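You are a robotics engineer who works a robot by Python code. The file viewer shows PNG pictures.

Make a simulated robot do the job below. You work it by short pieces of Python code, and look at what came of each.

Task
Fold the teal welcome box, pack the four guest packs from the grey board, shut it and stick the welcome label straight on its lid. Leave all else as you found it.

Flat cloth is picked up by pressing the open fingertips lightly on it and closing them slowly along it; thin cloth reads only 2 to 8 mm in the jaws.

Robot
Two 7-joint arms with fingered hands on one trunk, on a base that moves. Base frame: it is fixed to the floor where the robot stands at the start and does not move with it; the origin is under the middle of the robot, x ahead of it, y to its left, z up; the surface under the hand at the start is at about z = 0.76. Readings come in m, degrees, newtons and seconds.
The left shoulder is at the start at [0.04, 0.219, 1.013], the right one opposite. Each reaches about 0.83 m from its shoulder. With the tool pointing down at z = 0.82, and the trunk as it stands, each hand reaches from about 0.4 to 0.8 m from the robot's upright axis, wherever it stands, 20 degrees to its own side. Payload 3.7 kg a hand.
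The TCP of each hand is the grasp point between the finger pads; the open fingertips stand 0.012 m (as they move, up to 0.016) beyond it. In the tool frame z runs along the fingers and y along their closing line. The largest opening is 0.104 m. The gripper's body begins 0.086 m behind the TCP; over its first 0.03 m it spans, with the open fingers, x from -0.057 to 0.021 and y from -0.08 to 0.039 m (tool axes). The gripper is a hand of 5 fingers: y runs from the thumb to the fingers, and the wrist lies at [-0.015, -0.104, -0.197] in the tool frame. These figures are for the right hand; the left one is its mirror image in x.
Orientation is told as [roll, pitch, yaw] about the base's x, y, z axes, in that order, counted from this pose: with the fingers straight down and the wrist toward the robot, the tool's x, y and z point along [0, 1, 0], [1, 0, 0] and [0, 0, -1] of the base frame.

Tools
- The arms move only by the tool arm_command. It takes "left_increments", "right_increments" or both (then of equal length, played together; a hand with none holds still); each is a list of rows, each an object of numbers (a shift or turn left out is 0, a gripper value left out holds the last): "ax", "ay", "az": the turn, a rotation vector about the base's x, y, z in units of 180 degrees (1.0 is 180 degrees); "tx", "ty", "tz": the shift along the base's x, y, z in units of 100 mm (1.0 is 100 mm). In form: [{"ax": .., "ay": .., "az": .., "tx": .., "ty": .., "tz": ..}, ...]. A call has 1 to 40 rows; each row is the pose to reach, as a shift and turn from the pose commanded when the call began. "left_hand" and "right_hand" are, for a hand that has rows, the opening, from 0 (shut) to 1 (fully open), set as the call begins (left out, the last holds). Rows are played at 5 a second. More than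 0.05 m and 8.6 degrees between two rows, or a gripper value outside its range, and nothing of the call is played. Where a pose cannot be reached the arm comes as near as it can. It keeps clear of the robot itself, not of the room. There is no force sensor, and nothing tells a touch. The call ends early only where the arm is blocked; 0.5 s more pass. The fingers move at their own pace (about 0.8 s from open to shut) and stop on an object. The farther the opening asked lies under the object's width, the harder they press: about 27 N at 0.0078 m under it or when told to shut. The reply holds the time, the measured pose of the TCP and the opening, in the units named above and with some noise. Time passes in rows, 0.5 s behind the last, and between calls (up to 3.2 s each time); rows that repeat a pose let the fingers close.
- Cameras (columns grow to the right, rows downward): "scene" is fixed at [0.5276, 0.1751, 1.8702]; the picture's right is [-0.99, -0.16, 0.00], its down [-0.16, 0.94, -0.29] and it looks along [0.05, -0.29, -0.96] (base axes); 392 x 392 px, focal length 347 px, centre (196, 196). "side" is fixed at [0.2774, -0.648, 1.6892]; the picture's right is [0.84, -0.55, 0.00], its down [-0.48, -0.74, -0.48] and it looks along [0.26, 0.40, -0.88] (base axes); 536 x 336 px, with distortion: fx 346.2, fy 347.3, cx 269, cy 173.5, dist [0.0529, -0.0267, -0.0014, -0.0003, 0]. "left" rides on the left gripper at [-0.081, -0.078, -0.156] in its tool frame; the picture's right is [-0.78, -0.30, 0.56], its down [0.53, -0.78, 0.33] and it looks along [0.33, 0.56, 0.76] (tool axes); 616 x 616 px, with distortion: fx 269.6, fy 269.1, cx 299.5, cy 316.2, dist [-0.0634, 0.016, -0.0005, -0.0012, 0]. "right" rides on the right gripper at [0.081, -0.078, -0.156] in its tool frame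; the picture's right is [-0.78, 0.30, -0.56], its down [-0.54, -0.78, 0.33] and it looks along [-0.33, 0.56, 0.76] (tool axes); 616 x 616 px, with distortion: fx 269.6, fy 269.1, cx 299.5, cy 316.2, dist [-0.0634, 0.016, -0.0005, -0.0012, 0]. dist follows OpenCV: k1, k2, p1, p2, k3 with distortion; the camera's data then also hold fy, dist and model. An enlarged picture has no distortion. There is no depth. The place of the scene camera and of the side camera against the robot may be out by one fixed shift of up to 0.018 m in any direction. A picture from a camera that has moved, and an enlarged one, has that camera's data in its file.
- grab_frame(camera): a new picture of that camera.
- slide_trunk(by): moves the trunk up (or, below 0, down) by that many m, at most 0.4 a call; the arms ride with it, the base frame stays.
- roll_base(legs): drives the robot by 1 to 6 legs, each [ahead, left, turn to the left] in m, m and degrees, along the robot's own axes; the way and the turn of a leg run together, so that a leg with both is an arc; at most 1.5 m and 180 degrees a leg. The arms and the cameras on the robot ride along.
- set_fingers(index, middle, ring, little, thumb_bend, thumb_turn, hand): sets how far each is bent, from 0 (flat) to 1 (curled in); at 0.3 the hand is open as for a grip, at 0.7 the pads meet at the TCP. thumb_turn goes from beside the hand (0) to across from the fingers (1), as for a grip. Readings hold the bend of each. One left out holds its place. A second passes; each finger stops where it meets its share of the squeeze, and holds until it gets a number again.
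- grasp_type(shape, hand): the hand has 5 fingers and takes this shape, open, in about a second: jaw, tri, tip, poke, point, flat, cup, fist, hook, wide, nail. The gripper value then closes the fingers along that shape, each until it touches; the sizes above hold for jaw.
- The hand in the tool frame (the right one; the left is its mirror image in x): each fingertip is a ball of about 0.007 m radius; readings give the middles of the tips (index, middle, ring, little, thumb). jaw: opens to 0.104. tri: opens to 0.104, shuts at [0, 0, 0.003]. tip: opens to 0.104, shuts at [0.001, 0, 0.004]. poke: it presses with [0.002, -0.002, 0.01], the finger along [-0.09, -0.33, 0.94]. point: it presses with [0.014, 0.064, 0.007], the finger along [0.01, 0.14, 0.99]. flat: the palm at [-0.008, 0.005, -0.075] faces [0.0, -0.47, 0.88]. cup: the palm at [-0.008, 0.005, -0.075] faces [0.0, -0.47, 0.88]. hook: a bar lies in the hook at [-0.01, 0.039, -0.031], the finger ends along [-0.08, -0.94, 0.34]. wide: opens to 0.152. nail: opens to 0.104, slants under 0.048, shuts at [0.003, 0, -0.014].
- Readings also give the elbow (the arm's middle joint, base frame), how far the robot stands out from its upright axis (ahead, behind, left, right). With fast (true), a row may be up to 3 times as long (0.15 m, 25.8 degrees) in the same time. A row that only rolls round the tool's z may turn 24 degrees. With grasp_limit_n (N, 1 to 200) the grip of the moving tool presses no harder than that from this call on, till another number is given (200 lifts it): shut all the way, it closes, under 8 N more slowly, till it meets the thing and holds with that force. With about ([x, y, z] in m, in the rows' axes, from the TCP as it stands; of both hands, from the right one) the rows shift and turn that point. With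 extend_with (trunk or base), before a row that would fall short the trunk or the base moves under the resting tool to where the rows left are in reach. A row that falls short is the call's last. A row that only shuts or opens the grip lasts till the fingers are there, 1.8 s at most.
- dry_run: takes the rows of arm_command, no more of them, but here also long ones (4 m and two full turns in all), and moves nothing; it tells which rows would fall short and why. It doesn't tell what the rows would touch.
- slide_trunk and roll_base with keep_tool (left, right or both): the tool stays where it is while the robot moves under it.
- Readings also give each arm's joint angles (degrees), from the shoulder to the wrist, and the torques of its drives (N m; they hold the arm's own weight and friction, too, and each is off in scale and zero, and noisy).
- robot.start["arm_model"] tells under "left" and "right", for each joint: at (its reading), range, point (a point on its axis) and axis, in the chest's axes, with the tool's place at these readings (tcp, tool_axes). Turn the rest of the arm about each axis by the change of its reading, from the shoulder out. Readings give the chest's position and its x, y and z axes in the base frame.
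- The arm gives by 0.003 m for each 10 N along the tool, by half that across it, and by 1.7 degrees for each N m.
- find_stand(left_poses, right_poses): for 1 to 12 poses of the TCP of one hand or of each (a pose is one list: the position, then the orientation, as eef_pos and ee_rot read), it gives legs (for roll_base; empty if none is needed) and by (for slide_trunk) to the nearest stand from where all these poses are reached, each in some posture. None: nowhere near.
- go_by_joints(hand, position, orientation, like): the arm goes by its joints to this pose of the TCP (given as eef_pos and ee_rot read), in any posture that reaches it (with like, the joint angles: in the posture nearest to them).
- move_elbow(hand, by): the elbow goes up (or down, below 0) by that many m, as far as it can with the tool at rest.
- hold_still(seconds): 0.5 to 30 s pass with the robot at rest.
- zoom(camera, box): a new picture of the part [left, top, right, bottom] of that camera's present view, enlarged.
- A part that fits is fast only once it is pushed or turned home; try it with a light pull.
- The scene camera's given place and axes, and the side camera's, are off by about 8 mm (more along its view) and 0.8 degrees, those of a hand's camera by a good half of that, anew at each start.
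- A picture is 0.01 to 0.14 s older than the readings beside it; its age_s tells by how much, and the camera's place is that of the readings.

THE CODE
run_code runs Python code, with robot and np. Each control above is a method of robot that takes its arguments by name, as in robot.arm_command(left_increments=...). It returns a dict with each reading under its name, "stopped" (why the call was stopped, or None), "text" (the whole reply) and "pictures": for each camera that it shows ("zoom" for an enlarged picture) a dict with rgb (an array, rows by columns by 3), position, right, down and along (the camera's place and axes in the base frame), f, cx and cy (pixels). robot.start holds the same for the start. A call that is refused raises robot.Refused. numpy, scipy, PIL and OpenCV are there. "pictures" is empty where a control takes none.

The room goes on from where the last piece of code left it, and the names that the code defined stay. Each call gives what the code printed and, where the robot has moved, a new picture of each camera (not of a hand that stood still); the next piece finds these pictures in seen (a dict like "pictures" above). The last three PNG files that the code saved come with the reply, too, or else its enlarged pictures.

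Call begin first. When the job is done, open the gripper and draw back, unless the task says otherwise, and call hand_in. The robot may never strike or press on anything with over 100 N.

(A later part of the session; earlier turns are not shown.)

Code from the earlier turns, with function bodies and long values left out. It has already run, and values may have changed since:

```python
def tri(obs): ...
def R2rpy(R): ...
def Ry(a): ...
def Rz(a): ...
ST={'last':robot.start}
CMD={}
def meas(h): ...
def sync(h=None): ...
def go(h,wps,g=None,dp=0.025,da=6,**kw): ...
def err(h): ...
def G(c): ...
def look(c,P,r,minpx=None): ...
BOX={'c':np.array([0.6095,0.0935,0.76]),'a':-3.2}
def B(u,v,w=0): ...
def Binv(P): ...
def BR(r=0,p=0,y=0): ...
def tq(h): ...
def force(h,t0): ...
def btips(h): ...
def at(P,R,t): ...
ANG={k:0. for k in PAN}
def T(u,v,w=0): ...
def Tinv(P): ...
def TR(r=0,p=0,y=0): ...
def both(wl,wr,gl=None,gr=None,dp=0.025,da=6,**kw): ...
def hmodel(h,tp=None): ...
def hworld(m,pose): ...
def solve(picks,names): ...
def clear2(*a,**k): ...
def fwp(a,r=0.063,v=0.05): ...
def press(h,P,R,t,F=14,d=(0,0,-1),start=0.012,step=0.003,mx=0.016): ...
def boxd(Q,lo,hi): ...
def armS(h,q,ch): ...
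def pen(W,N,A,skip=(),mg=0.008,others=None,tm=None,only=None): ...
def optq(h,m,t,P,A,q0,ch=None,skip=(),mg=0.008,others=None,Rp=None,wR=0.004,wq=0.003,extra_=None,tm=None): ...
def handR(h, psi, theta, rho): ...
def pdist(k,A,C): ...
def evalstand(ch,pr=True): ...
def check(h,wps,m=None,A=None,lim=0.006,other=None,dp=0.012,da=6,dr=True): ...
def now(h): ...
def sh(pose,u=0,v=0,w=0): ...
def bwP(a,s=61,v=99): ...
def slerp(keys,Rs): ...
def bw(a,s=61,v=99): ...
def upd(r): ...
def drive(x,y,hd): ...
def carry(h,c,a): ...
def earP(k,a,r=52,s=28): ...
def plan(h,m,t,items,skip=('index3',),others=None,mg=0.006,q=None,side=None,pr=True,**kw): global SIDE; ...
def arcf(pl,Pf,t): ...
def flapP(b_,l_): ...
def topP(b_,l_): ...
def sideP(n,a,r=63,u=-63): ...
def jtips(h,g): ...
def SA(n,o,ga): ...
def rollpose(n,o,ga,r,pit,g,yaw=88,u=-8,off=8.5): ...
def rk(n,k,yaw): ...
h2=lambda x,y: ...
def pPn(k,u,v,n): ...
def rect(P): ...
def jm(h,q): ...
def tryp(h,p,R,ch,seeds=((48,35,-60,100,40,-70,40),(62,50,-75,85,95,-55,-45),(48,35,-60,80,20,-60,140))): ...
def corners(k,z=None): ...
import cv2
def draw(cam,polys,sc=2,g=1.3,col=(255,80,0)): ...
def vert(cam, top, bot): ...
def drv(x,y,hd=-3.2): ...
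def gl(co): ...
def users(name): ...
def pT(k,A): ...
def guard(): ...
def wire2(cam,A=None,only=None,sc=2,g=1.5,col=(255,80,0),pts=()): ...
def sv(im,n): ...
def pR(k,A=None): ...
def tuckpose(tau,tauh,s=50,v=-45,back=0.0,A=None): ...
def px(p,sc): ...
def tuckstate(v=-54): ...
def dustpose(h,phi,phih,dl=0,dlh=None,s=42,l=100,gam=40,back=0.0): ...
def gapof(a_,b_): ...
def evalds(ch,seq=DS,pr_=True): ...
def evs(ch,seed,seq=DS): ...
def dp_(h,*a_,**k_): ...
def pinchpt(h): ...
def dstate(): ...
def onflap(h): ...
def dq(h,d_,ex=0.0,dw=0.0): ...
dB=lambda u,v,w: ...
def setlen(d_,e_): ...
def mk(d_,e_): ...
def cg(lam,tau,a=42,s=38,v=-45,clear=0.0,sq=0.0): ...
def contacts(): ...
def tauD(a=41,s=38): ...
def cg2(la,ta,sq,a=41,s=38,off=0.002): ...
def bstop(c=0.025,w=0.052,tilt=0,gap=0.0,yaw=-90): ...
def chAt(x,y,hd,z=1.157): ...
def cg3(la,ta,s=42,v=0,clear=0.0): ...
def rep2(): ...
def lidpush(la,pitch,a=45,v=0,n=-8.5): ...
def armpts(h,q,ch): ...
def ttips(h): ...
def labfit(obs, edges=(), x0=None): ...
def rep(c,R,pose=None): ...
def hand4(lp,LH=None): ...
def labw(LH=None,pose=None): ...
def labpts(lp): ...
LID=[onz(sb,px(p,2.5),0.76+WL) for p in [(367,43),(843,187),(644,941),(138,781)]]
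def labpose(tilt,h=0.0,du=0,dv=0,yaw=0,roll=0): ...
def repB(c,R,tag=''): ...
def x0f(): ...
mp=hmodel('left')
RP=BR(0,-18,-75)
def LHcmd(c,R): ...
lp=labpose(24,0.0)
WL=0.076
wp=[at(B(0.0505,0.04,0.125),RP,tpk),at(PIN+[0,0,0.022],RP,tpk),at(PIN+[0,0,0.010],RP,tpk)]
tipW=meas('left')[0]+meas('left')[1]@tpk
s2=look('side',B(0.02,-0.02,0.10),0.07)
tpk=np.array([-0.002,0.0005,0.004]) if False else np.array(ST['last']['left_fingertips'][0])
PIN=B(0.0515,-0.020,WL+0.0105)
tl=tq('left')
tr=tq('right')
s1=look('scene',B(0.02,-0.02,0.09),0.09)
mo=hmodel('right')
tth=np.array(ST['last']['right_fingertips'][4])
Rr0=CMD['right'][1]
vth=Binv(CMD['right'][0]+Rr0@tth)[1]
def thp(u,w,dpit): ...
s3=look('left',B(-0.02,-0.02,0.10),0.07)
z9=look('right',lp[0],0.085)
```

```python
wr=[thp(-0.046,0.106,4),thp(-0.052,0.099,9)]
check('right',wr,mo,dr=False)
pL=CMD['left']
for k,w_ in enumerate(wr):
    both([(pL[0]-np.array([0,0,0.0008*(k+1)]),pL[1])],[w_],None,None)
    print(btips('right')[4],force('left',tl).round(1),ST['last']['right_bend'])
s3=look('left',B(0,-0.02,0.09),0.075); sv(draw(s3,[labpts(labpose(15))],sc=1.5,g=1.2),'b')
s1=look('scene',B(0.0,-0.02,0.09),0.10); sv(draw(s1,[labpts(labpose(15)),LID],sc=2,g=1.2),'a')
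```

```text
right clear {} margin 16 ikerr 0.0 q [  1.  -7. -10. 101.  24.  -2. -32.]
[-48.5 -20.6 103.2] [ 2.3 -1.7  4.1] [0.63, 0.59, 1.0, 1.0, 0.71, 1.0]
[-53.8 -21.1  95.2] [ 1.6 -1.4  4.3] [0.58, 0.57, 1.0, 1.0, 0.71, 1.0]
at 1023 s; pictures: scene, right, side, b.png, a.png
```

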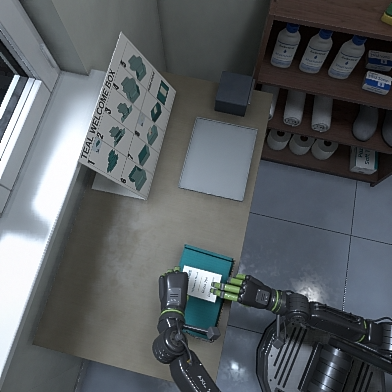

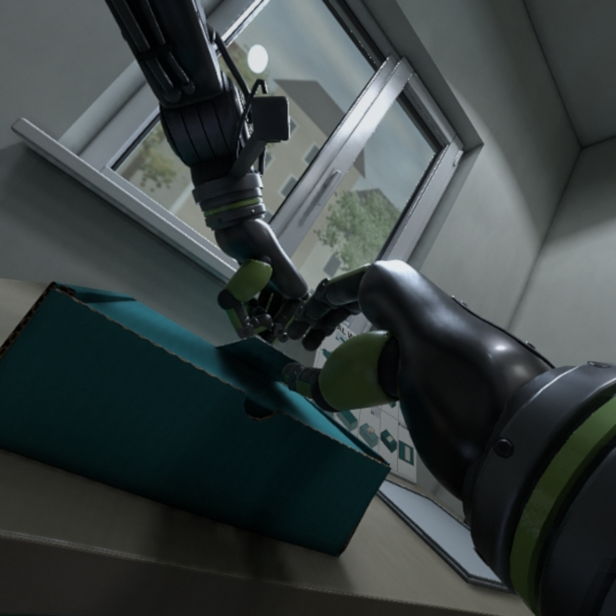

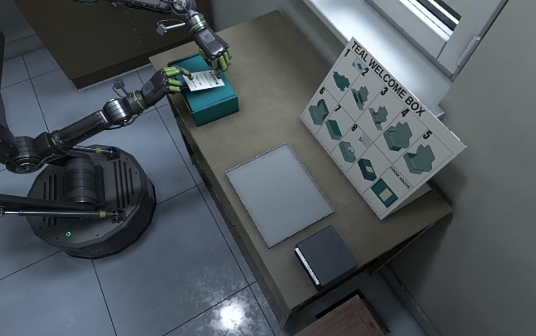

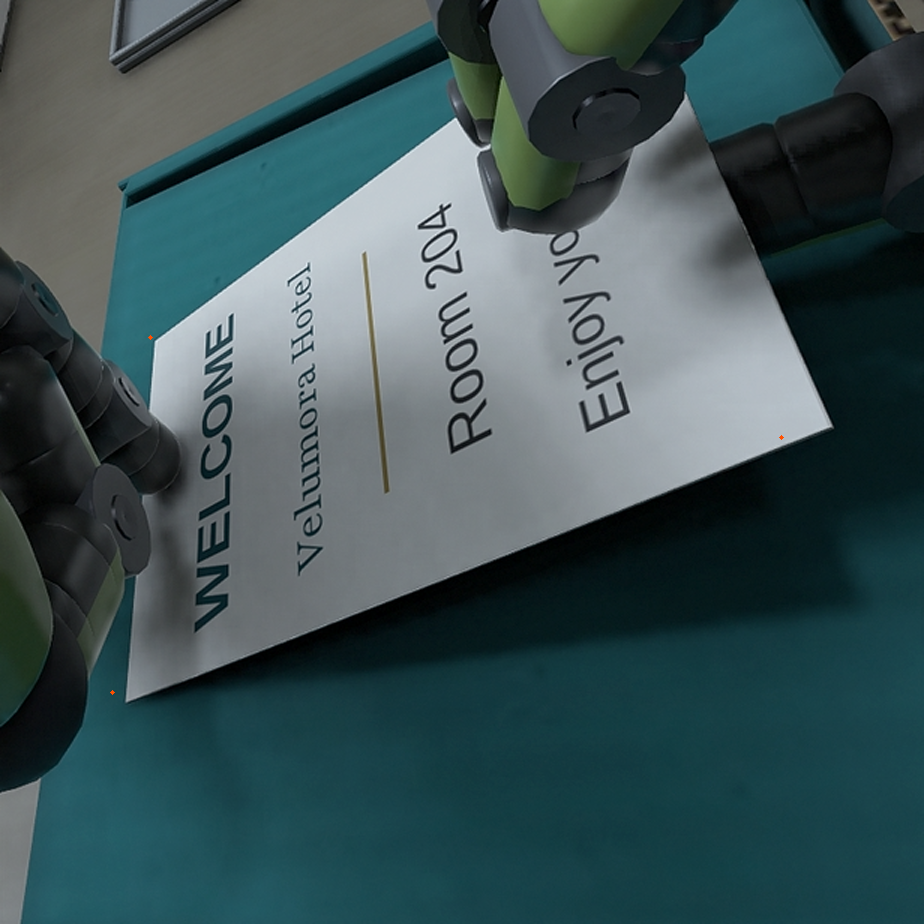

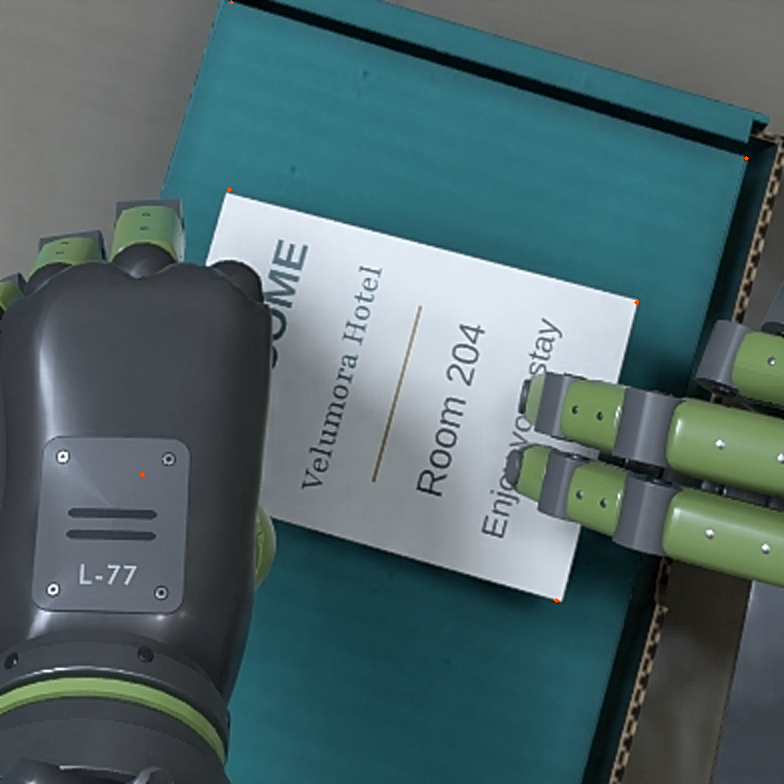

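```python
pL=CMD['left']
wr=[thp(-0.056,0.098,10),thp(-0.060,0.098,10),thp(-0.066,0.098,10),thp(-0.075,0.099,10)]
for k,w_ in enumerate(wr):
    both([(pL[0]-np.array([0,0,0.0004*(k+1)]),pL[1])],[w_],None,None)
    print(btips('right')[4],force('left',tl).round(1))
go('right',[thp(-0.13,0.115,10)],dp=0.012); upd(robot.hold_still(seconds=0.5))
lf=labpose(0)
s3=look('left',B(0,-0.02,0.08),0.08); sv(draw(s3,[labpts(lf)],sc=1.5,g=1.2),'b')
s1=look('scene',B(0.0,-0.02,0.08),0.11); sv(draw(s1,[labpts(lf),LID],sc=2,g=1.2),'a')
z9=look('right',B(0,-0.02,0.076),0.085); sv(draw(z9,[labpts(lf),LID],sc=1.5,g=1.6),'c')
```

```text
[-56.7 -22.5  96.7] [ 1.4 -1.1  3.5]
[-60.7 -21.4  96.4] [0.3 0.7 4.3]
[-67.6 -22.7  97.2] [ 0.  -0.   3.4]
[-75.8 -21.3  96.8] [ 0.9 -1.1  3.2]
at 1028 s; pictures: scene, right, side, b.png, a.png, c.png
```

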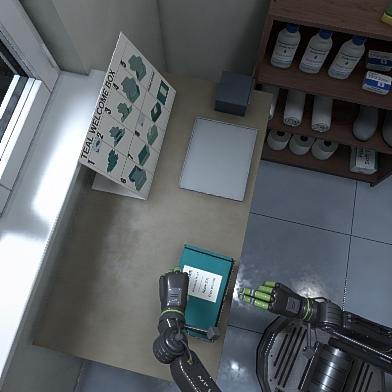

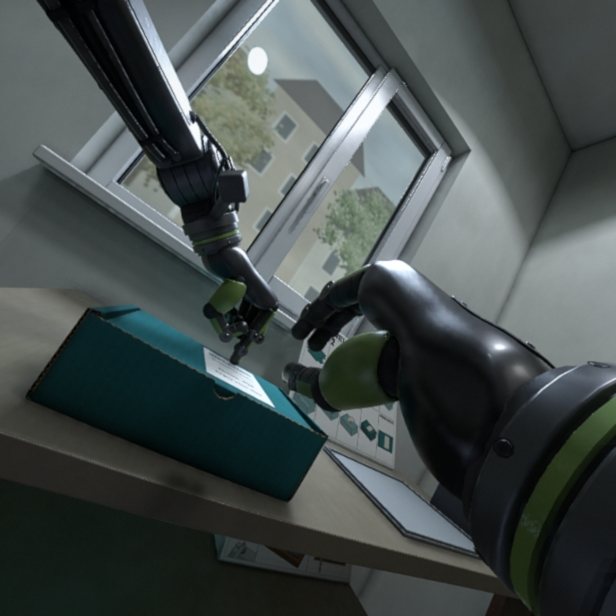

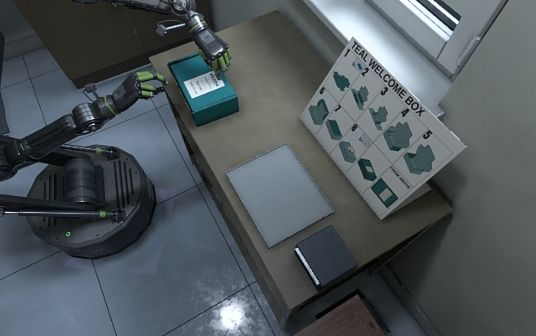

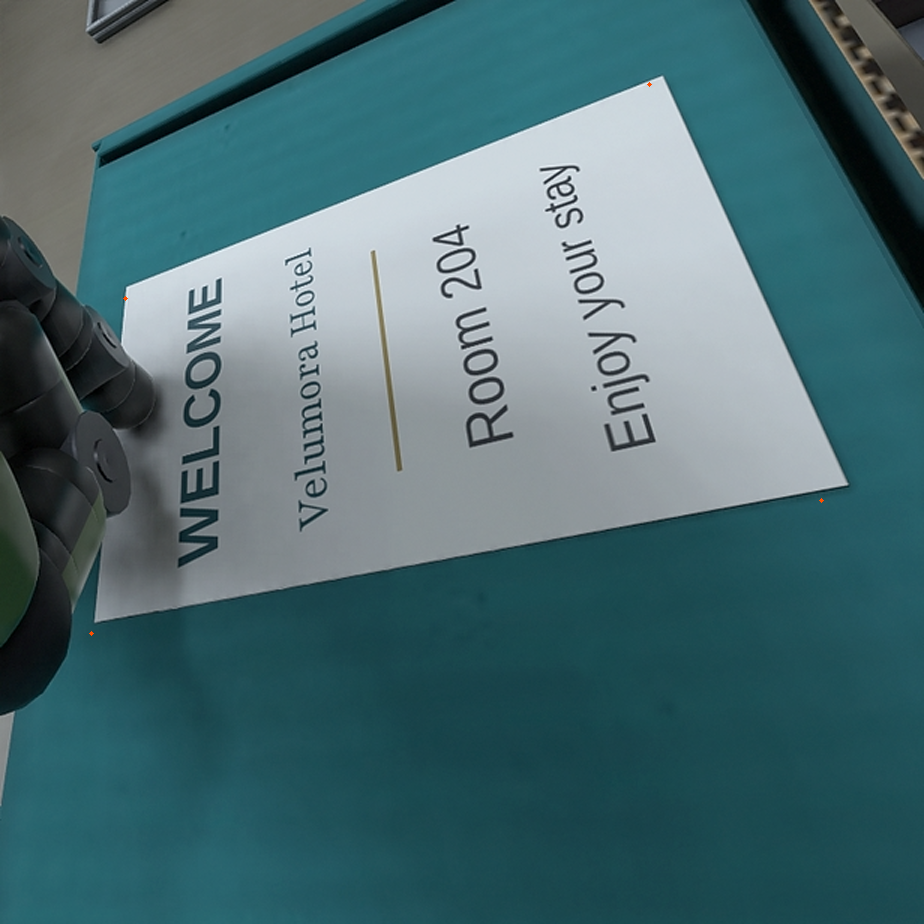

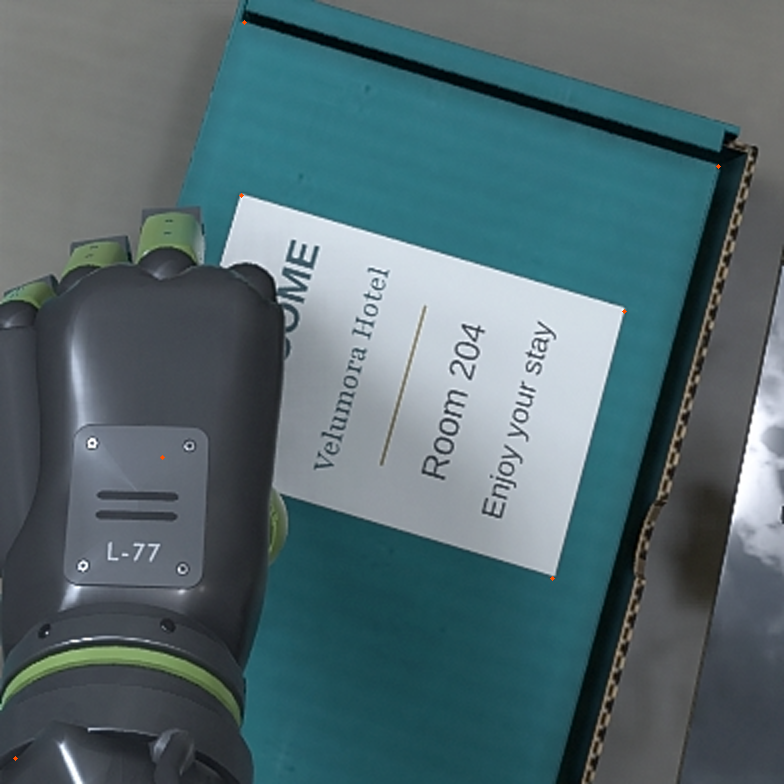

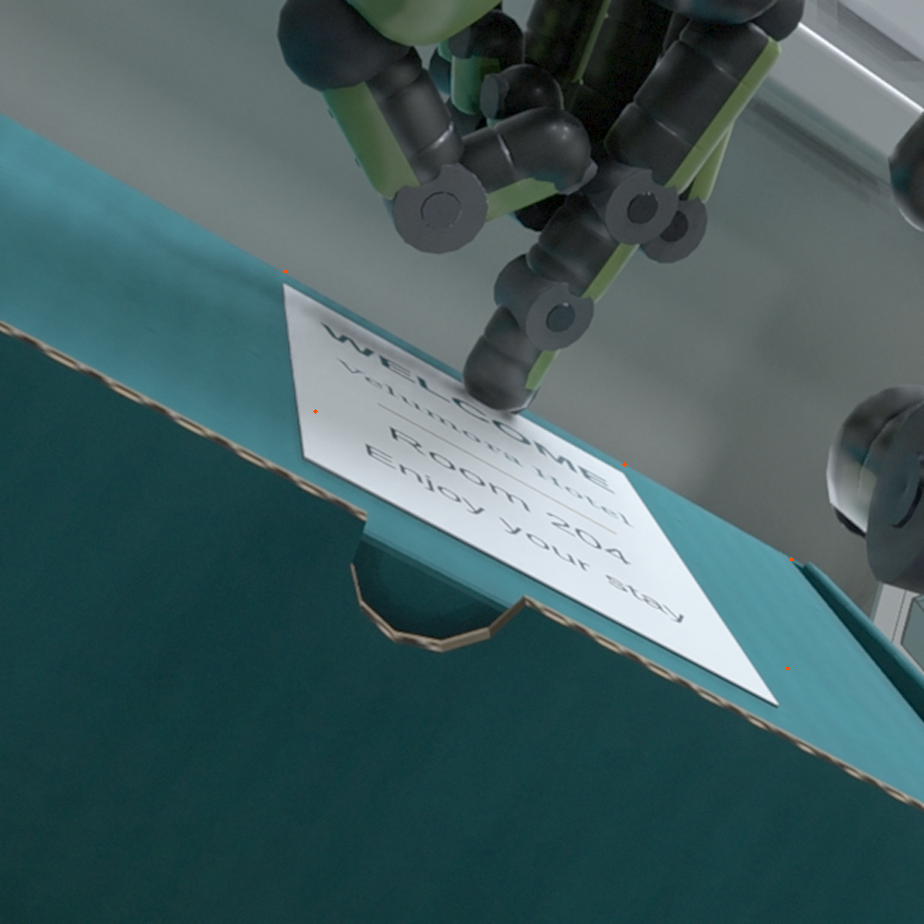

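```python
wp=[thp(-0.17,0.14,10)]; wp.append((wp[0][0]+Rz(BOX['a'])@np.array([-0.02,-0.16,0.04]),wp[0][1]))
check('right',wp,mo,other=now('left'))
go('right',wp,dp=0.02)
def push(F=10,mx=0.012,t0=None):
    p,R=CMD['left']; s=0
    while True:
        f=force('left',t0)
        if f[2]>=F or s>=mx: break
        s=min(mx,s+max(0.001,min(0.003,(F-f[2])/2500)))
        go('left',[(p-np.array([0,0,s]),R)],dp=0.003)
    upd(robot.hold_still(seconds=1.0)); print(' pressed',round(s,4),force('left',t0).round(1),btips('left')[0],ST['last']['left_bend'][0])
push(10,0.008,tl)
def dab(u,v,F=10):
    p,R=CMD['left']
    go('left',[(np.array([p[0],p[1],max(p[2],at(B(u,v,0.094),RP,tpk)[0][2])]),R)],dp=0.005)
    go('left',[at(B(u,v,0.094),RP,tpk),at(B(u,v,0.088),RP,tpk)],dp=0.015); upd(robot.hold_still(seconds=0.5)); t=tq('left')
    go('left',[at(B(u,v,0.081),RP,tpk)],dp=0.003); push(F,0.013,t)
dab(0.0,-0.020)
s3=look('left',B(0,-0.02,0.08),0.10); sv(draw(s3,[labpts(lf)],sc=1.5,g=1.2),'b')
s2=look('side',B(0.0,0,0.07),0.11); sv(draw(s2,[labpts(lf),LID],sc=1.8,g=1.2),'c')
```

```text
right clear {} margin 12 ikerr 0.0 q [-17.  22.   9. 131.  31. -14.  -5.]
   every row is in reach
 pressed 0.0055 [-1.1  1.6 11. ] [ 50.5 -25.9  80.5] 0.69
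 pressed 0.0091 [ 1.  -3.5 11.1] [ -3.8 -19.3  80.9] 0.73
at 1043 s; pictures: scene, right, left, side, b.png, c.png
```

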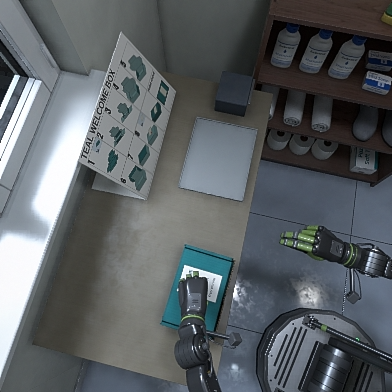

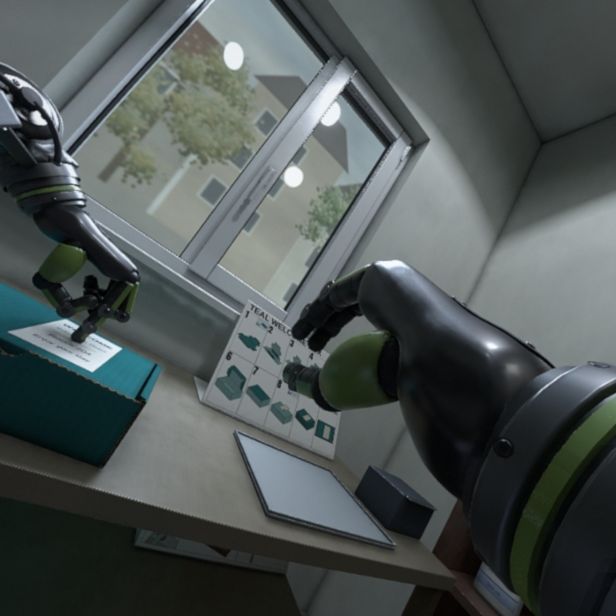

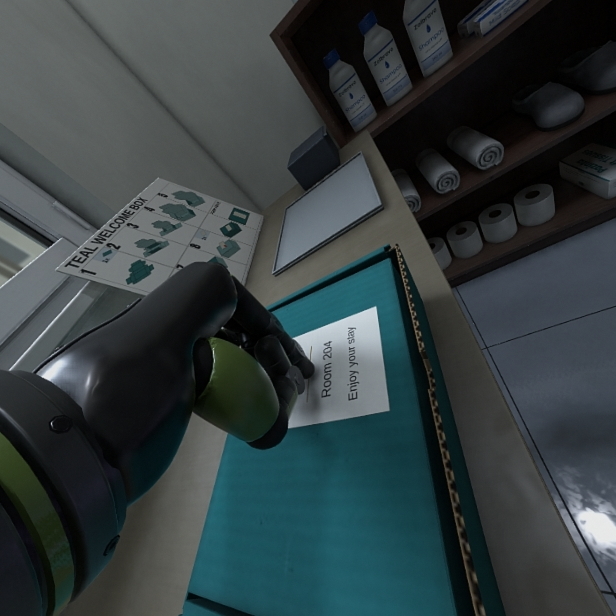

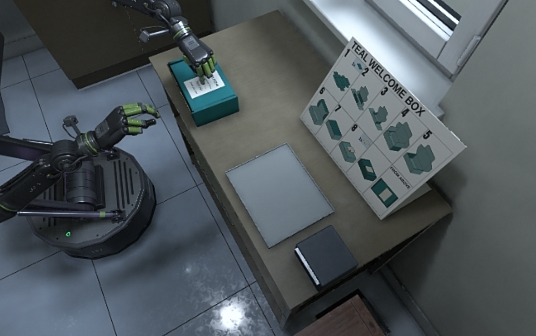

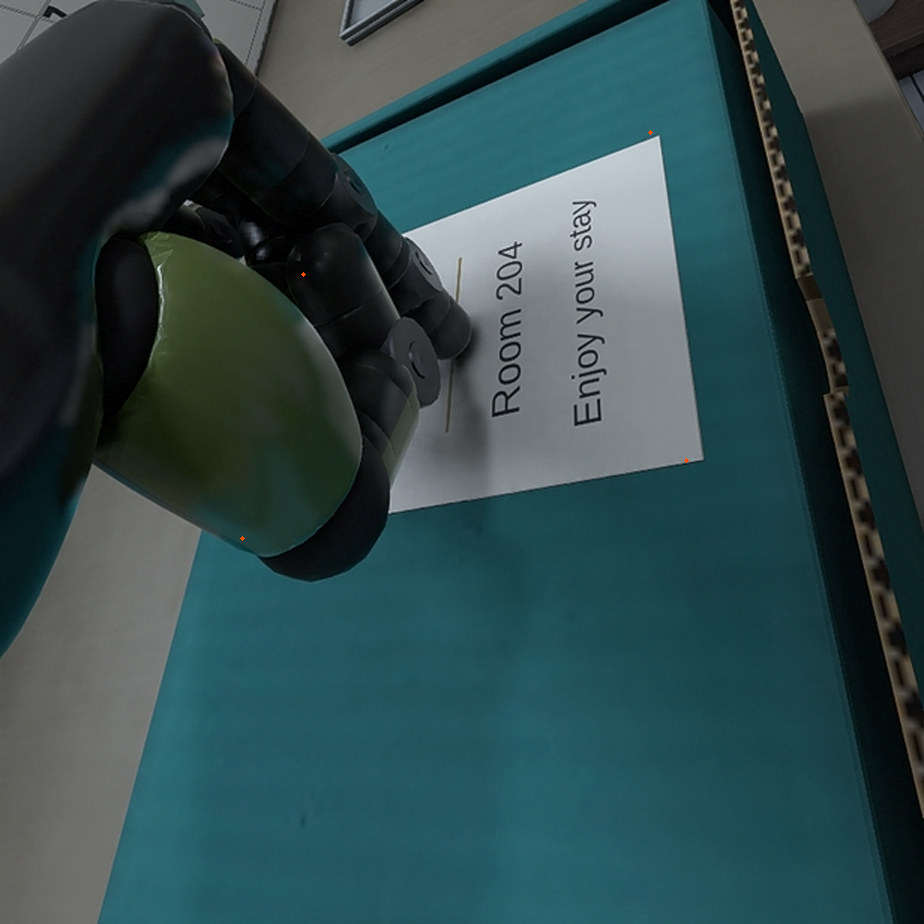

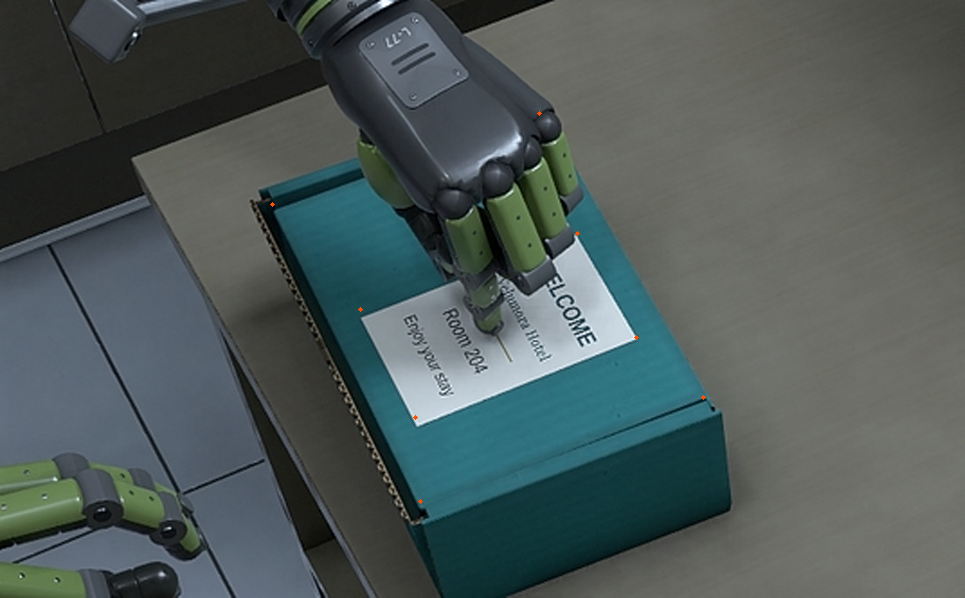

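```python
for u,v in ((-0.043,-0.020),(-0.043,-0.046),(-0.043,0.006),(0.0,0.006),(0.043,0.006),(0.043,-0.046),(0.0,-0.046)):
    dab(u,v,7.5)
p,R=CMD['left']
go('left',[(p+np.array([0,0,0.025]),R)],dp=0.005)
go('left',[at(B(0.0,0.15,0.17),RP,tpk)],dp=0.02); upd(robot.hold_still(seconds=1.0))
s1=look('scene',B(0.0,0,0.075),0.145); sv(draw(s1,[labpts(lf),LID],sc=2.5,g=1.2),'a')
s3=look('left',B(0,-0.01,0.07),0.125); sv(draw(s3,[labpts(lf)],sc=1.5,g=1.2),'b')
z9=look('right',B(0,-0.0,0.06),0.13); sv(draw(z9,[],sc=1.5,g=1.6),'c')
```

```text
pressed 0.0089 [-3.1  3.2  9.9] [-45.1 -23.2  78. ] 0.71
 pressed 0.0074 [ 1.  -1.3  6.8] [-44.  -49.8  78.5] 0.71
 pressed 0.0067 [-1.5  2.8  7.1] [-44.1   4.9  78.5] 0.71
 pressed 0.0053 [-1.2  1.9  6.9] [-1.1  4.2 80.3] 0.71
 pressed 0.004 [0.4 1.3 7.7] [43.5  3.6 81.2] 0.71
 pressed 0.0043 [-1.4  1.5  8.8] [ 39.9 -46.8  82. ] 0.71
 pressed 0.0063 [ 0.3 -1.3  7.3] [ -0.5 -49.5  80.4] 0.71
at 1099 s; pictures: scene, left, side, a.png, b.png, c.png
```

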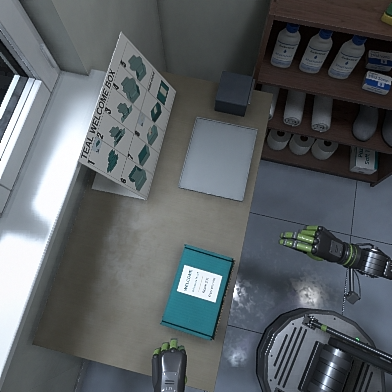

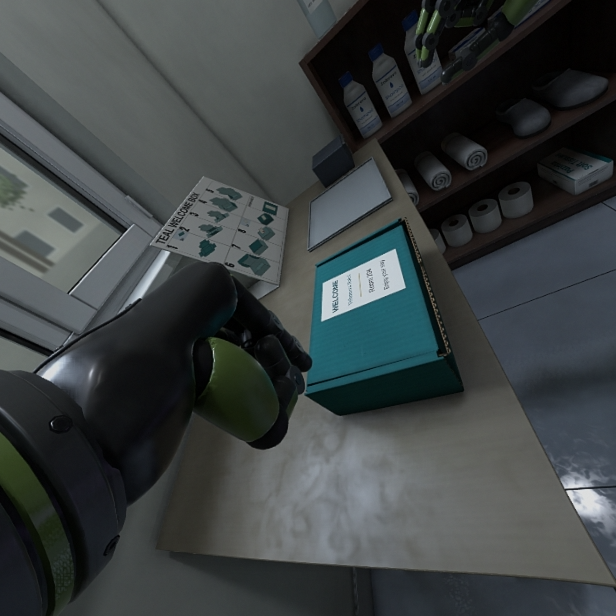

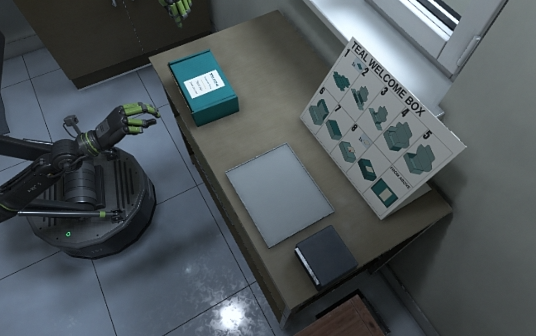

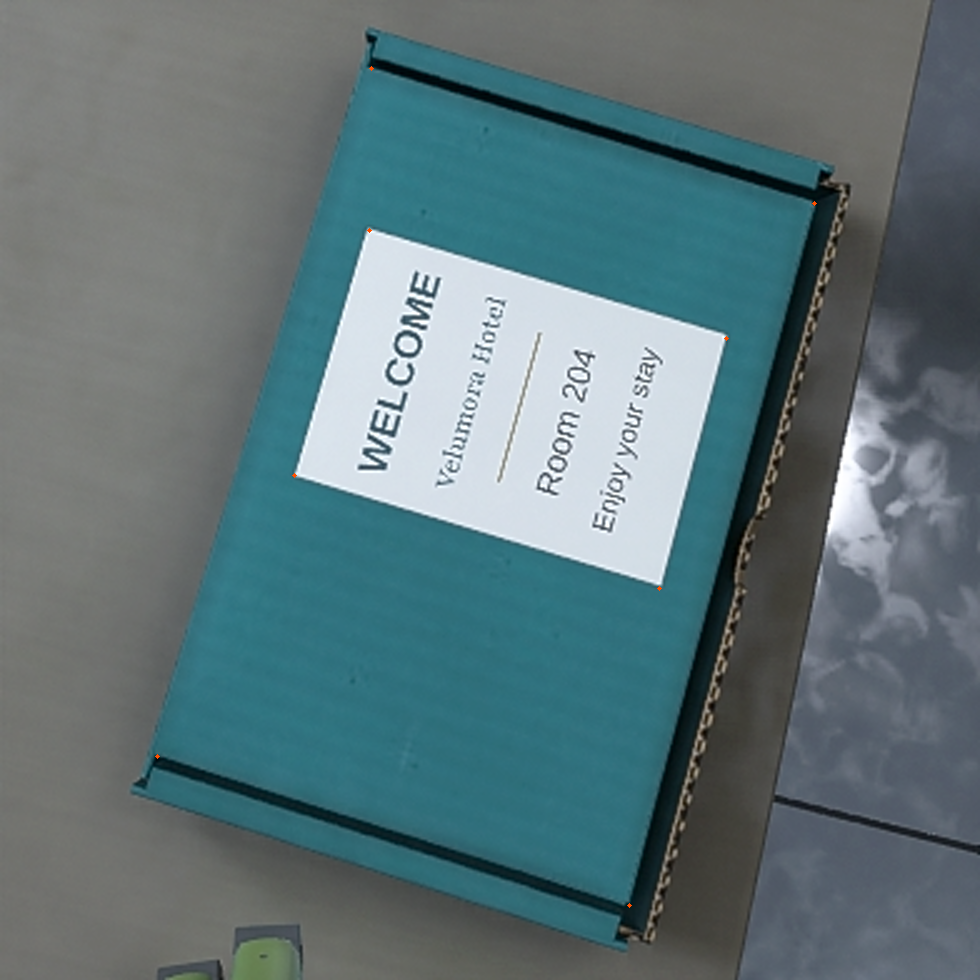

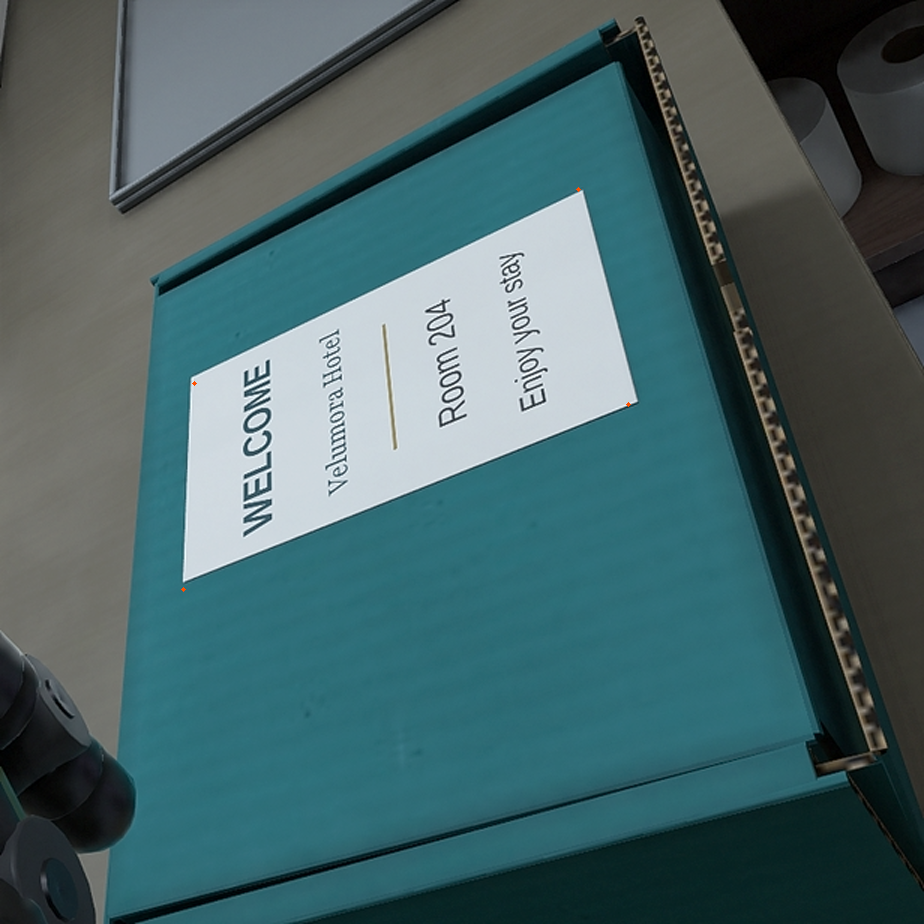

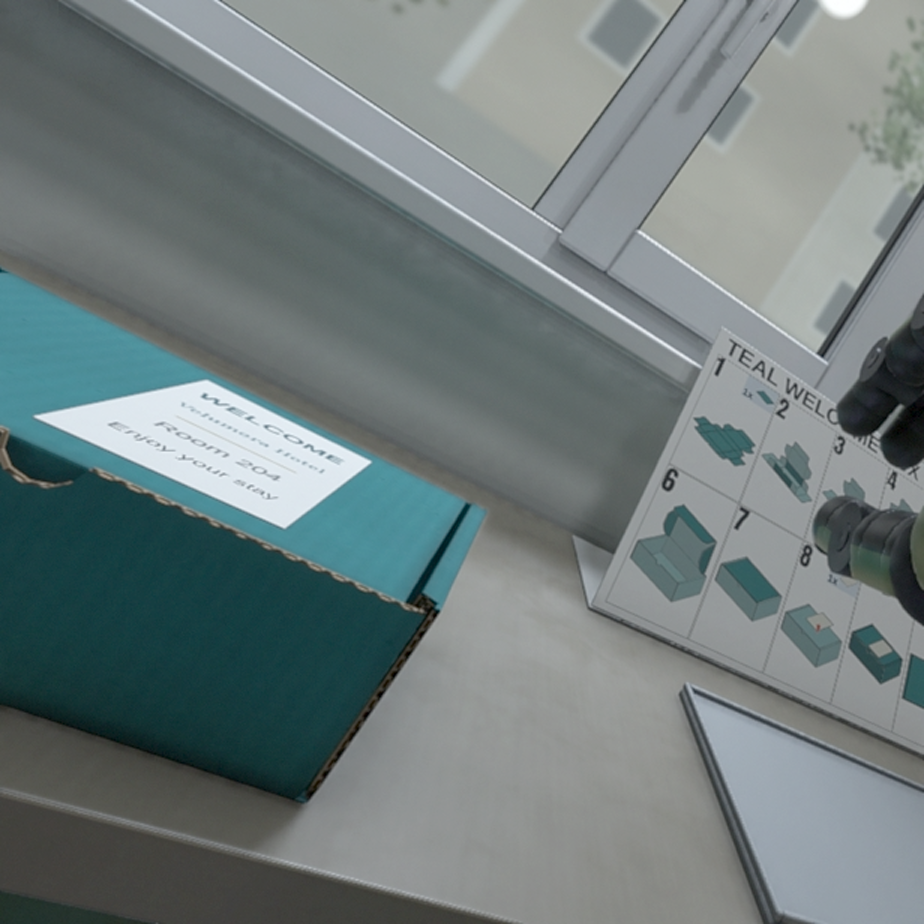

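```python
def lidcoords(cam,lid,lab,sc):
    Hh=cv2.getPerspectiveTransform(np.float32(lid),np.float32([(72,-106),(-72.5,-106),(-72.5,106),(72,106)]))
    q=cv2.perspectiveTransform(np.float32([lab]),Hh)[0]; d=(q[0]+q[3]-q[1]-q[2]); e=(q[3]+q[2]-q[0]-q[1])
    print(q.round(1).tolist(),'centre',q.mean(0).round(1),'skew',np.degrees(np.arctan2(d[1],d[0])).round(2),(np.degrees(np.arctan2(e[1],e[0]))-90).round(2))
lidcoords(s1,[(370,68),(816,203),(630,905),(156,757)],[(367,228),(727,337),(660,585),(295,475)],2.5)
sA=s1
mp=hmodel('left'); RQ=BR(0,-30,-78)
wp=[at(B(0.0,-0.02,0.12),RQ,tpk),at(B(0.0,-0.02,0.088),RQ,tpk)]
check('left',wp+[at(B(0.0,-0.02,0.080),RQ,tpk)],mp,lim=0.012)
go('left',wp,dp=0.015); upd(robot.hold_still(seconds=0.5)); t=tq('left')
go('left',[at(B(0.0,-0.02,0.082),RQ,tpk)],dp=0.003); push(2.5,0.008,t)
p,R=CMD['left']; dv=Rz(BOX['a'])@np.array([0,1,0.])
for k in (1,2,3):
    go('left',[(p+dv*0.002*k,R)],dp=0.001); print(btips('left')[0],force('left',t).round(1))
p,R=CMD['left']
go('left',[(p+np.array([0,0,0.025]),R)],dp=0.005)
go('left',[at(B(0.0,0.17,0.17),RP,tpk)],dp=0.02); upd(robot.hold_still(seconds=1.0))
s1=look('scene',B(0.0,0,0.075),0.145); sv(draw(s1,[labpts(lf),LID],sc=2.5,g=1.2),'a')
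```

```text
[[58.29999923706055, -58.5], [-56.79999923706055, -58.70000076293945], [-56.70000076293945, 17.399999618530273], [57.20000076293945, 18.100000381469727]] centre [  0.5 -20.4] skew 0.22 0.39
left clear {'lid': ('index3', -1.1, '19/19')} margin 34 ikerr 0.0 q [ 65.  15. -74.  56. -60.  33. 118.]
   every row is in reach
 pressed 0.0032 [-1.1  2.3  4.2] [ -1.6 -21.5  79.2] 0.71
[  0.1 -22.6  79.3] [ 0.4 -1.3  1.7]
[ -0.6 -18.9  78.6] [ 1.2 -3.1  2.1]
[ -2.7 -13.4  78.5] [-0.8 -1.   4. ]
at 1116 s; pictures: scene, left, side, a.png
```

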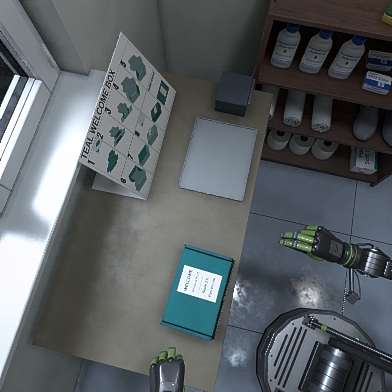

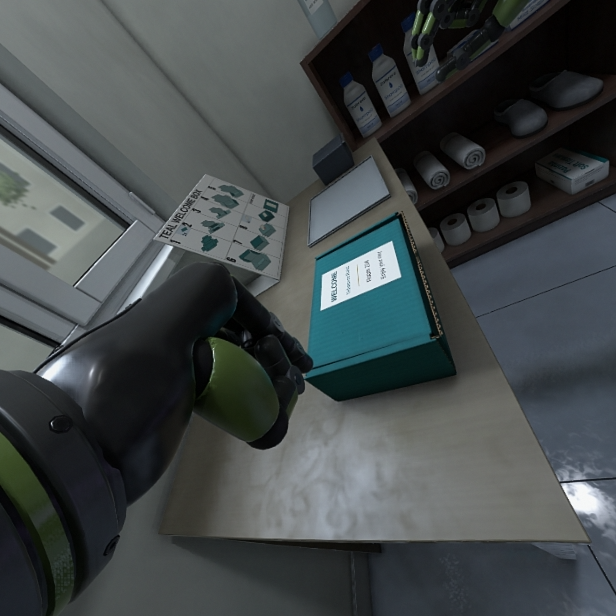

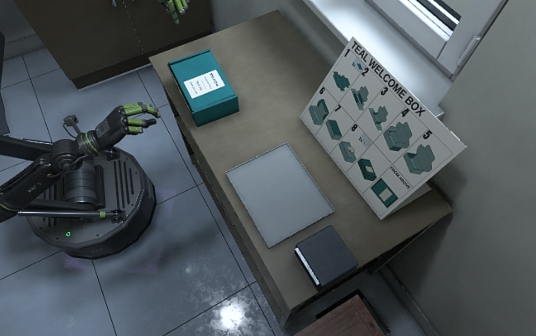

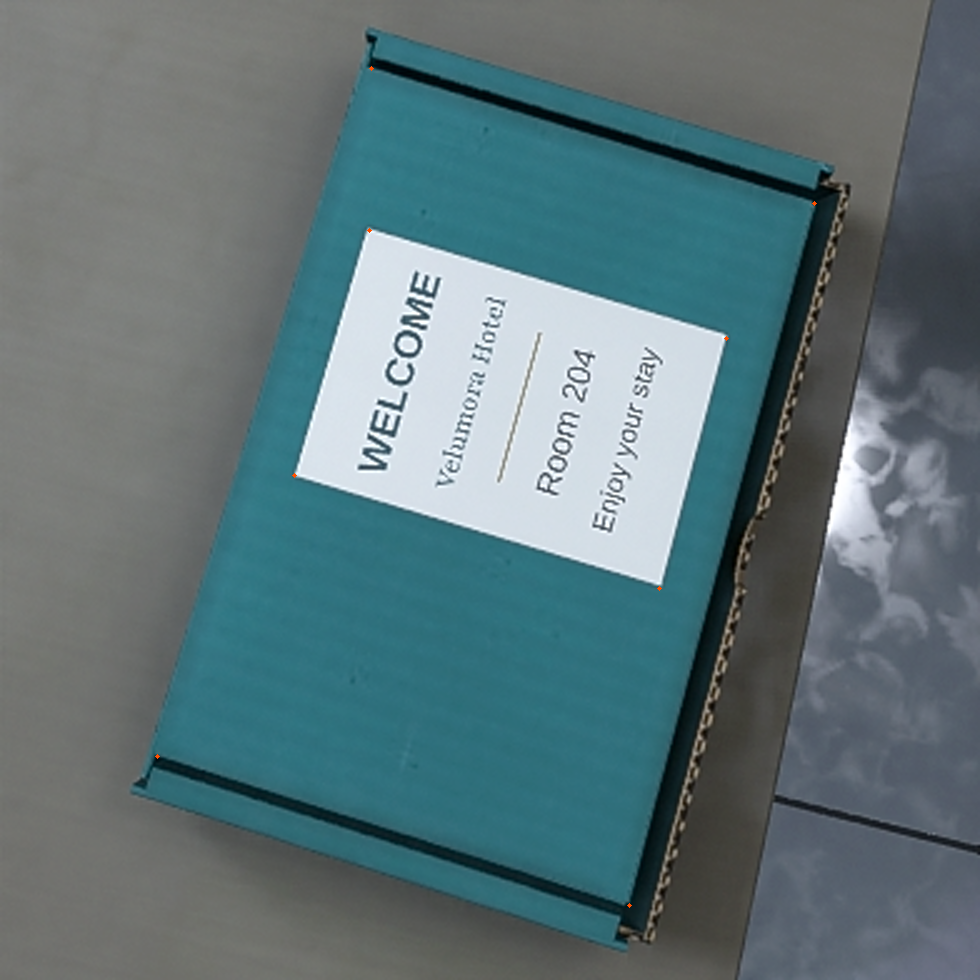

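```python
wl=[(T(-0.17,0.36,0.26),TR(0,-5,-75))]
check('left',wl,mp)
go('left',wl,dp=0.025)
upd(robot.grasp_type(shape='jaw',hand='left')); upd(robot.grasp_type(shape='jaw',hand='right')); sync('left'); sync('right')
go('right',[(None,None)]*3,g=1.0,grasp_limit_n=200); go('left',[(None,None)]*3,g=1.0,grasp_limit_n=200)
upd(robot.hold_still(seconds=10))
print(ST['last']['left_opening'],ST['last']['right_opening'],Tinv(meas('left')[0]),Tinv(meas('right')[0]))
P0=robot.start['pictures']; a=G('scene'); b=G('side')
sv(cv2.resize(np.hstack([P0['scene']['rgb'],a['rgb']]),None,fx=1.7,fy=1.7,interpolation=cv2.INTER_CUBIC),'a')
sv(cv2.resize(np.vstack([P0['side']['rgb'],b['rgb']]),None,fx=1.6,fy=1.6,interpolation=cv2.INTER_CUBIC),'b')
s2=look('side',B(0.0,0,0.05),0.125); sv(draw(s2,[],sc=2,g=1.2),'c')
```

```text
left clear {} margin 19 ikerr 0.0 q [ 97.  70. -82. 106. -66.  65. 153.]
   every row is in reach
0.103 0.1027 [-0.1698  0.3593  0.26  ] [-0.2798 -0.1314  0.1847]
at 1133 s; pictures: scene, right, left, side, a.png, b.png, c.png
```

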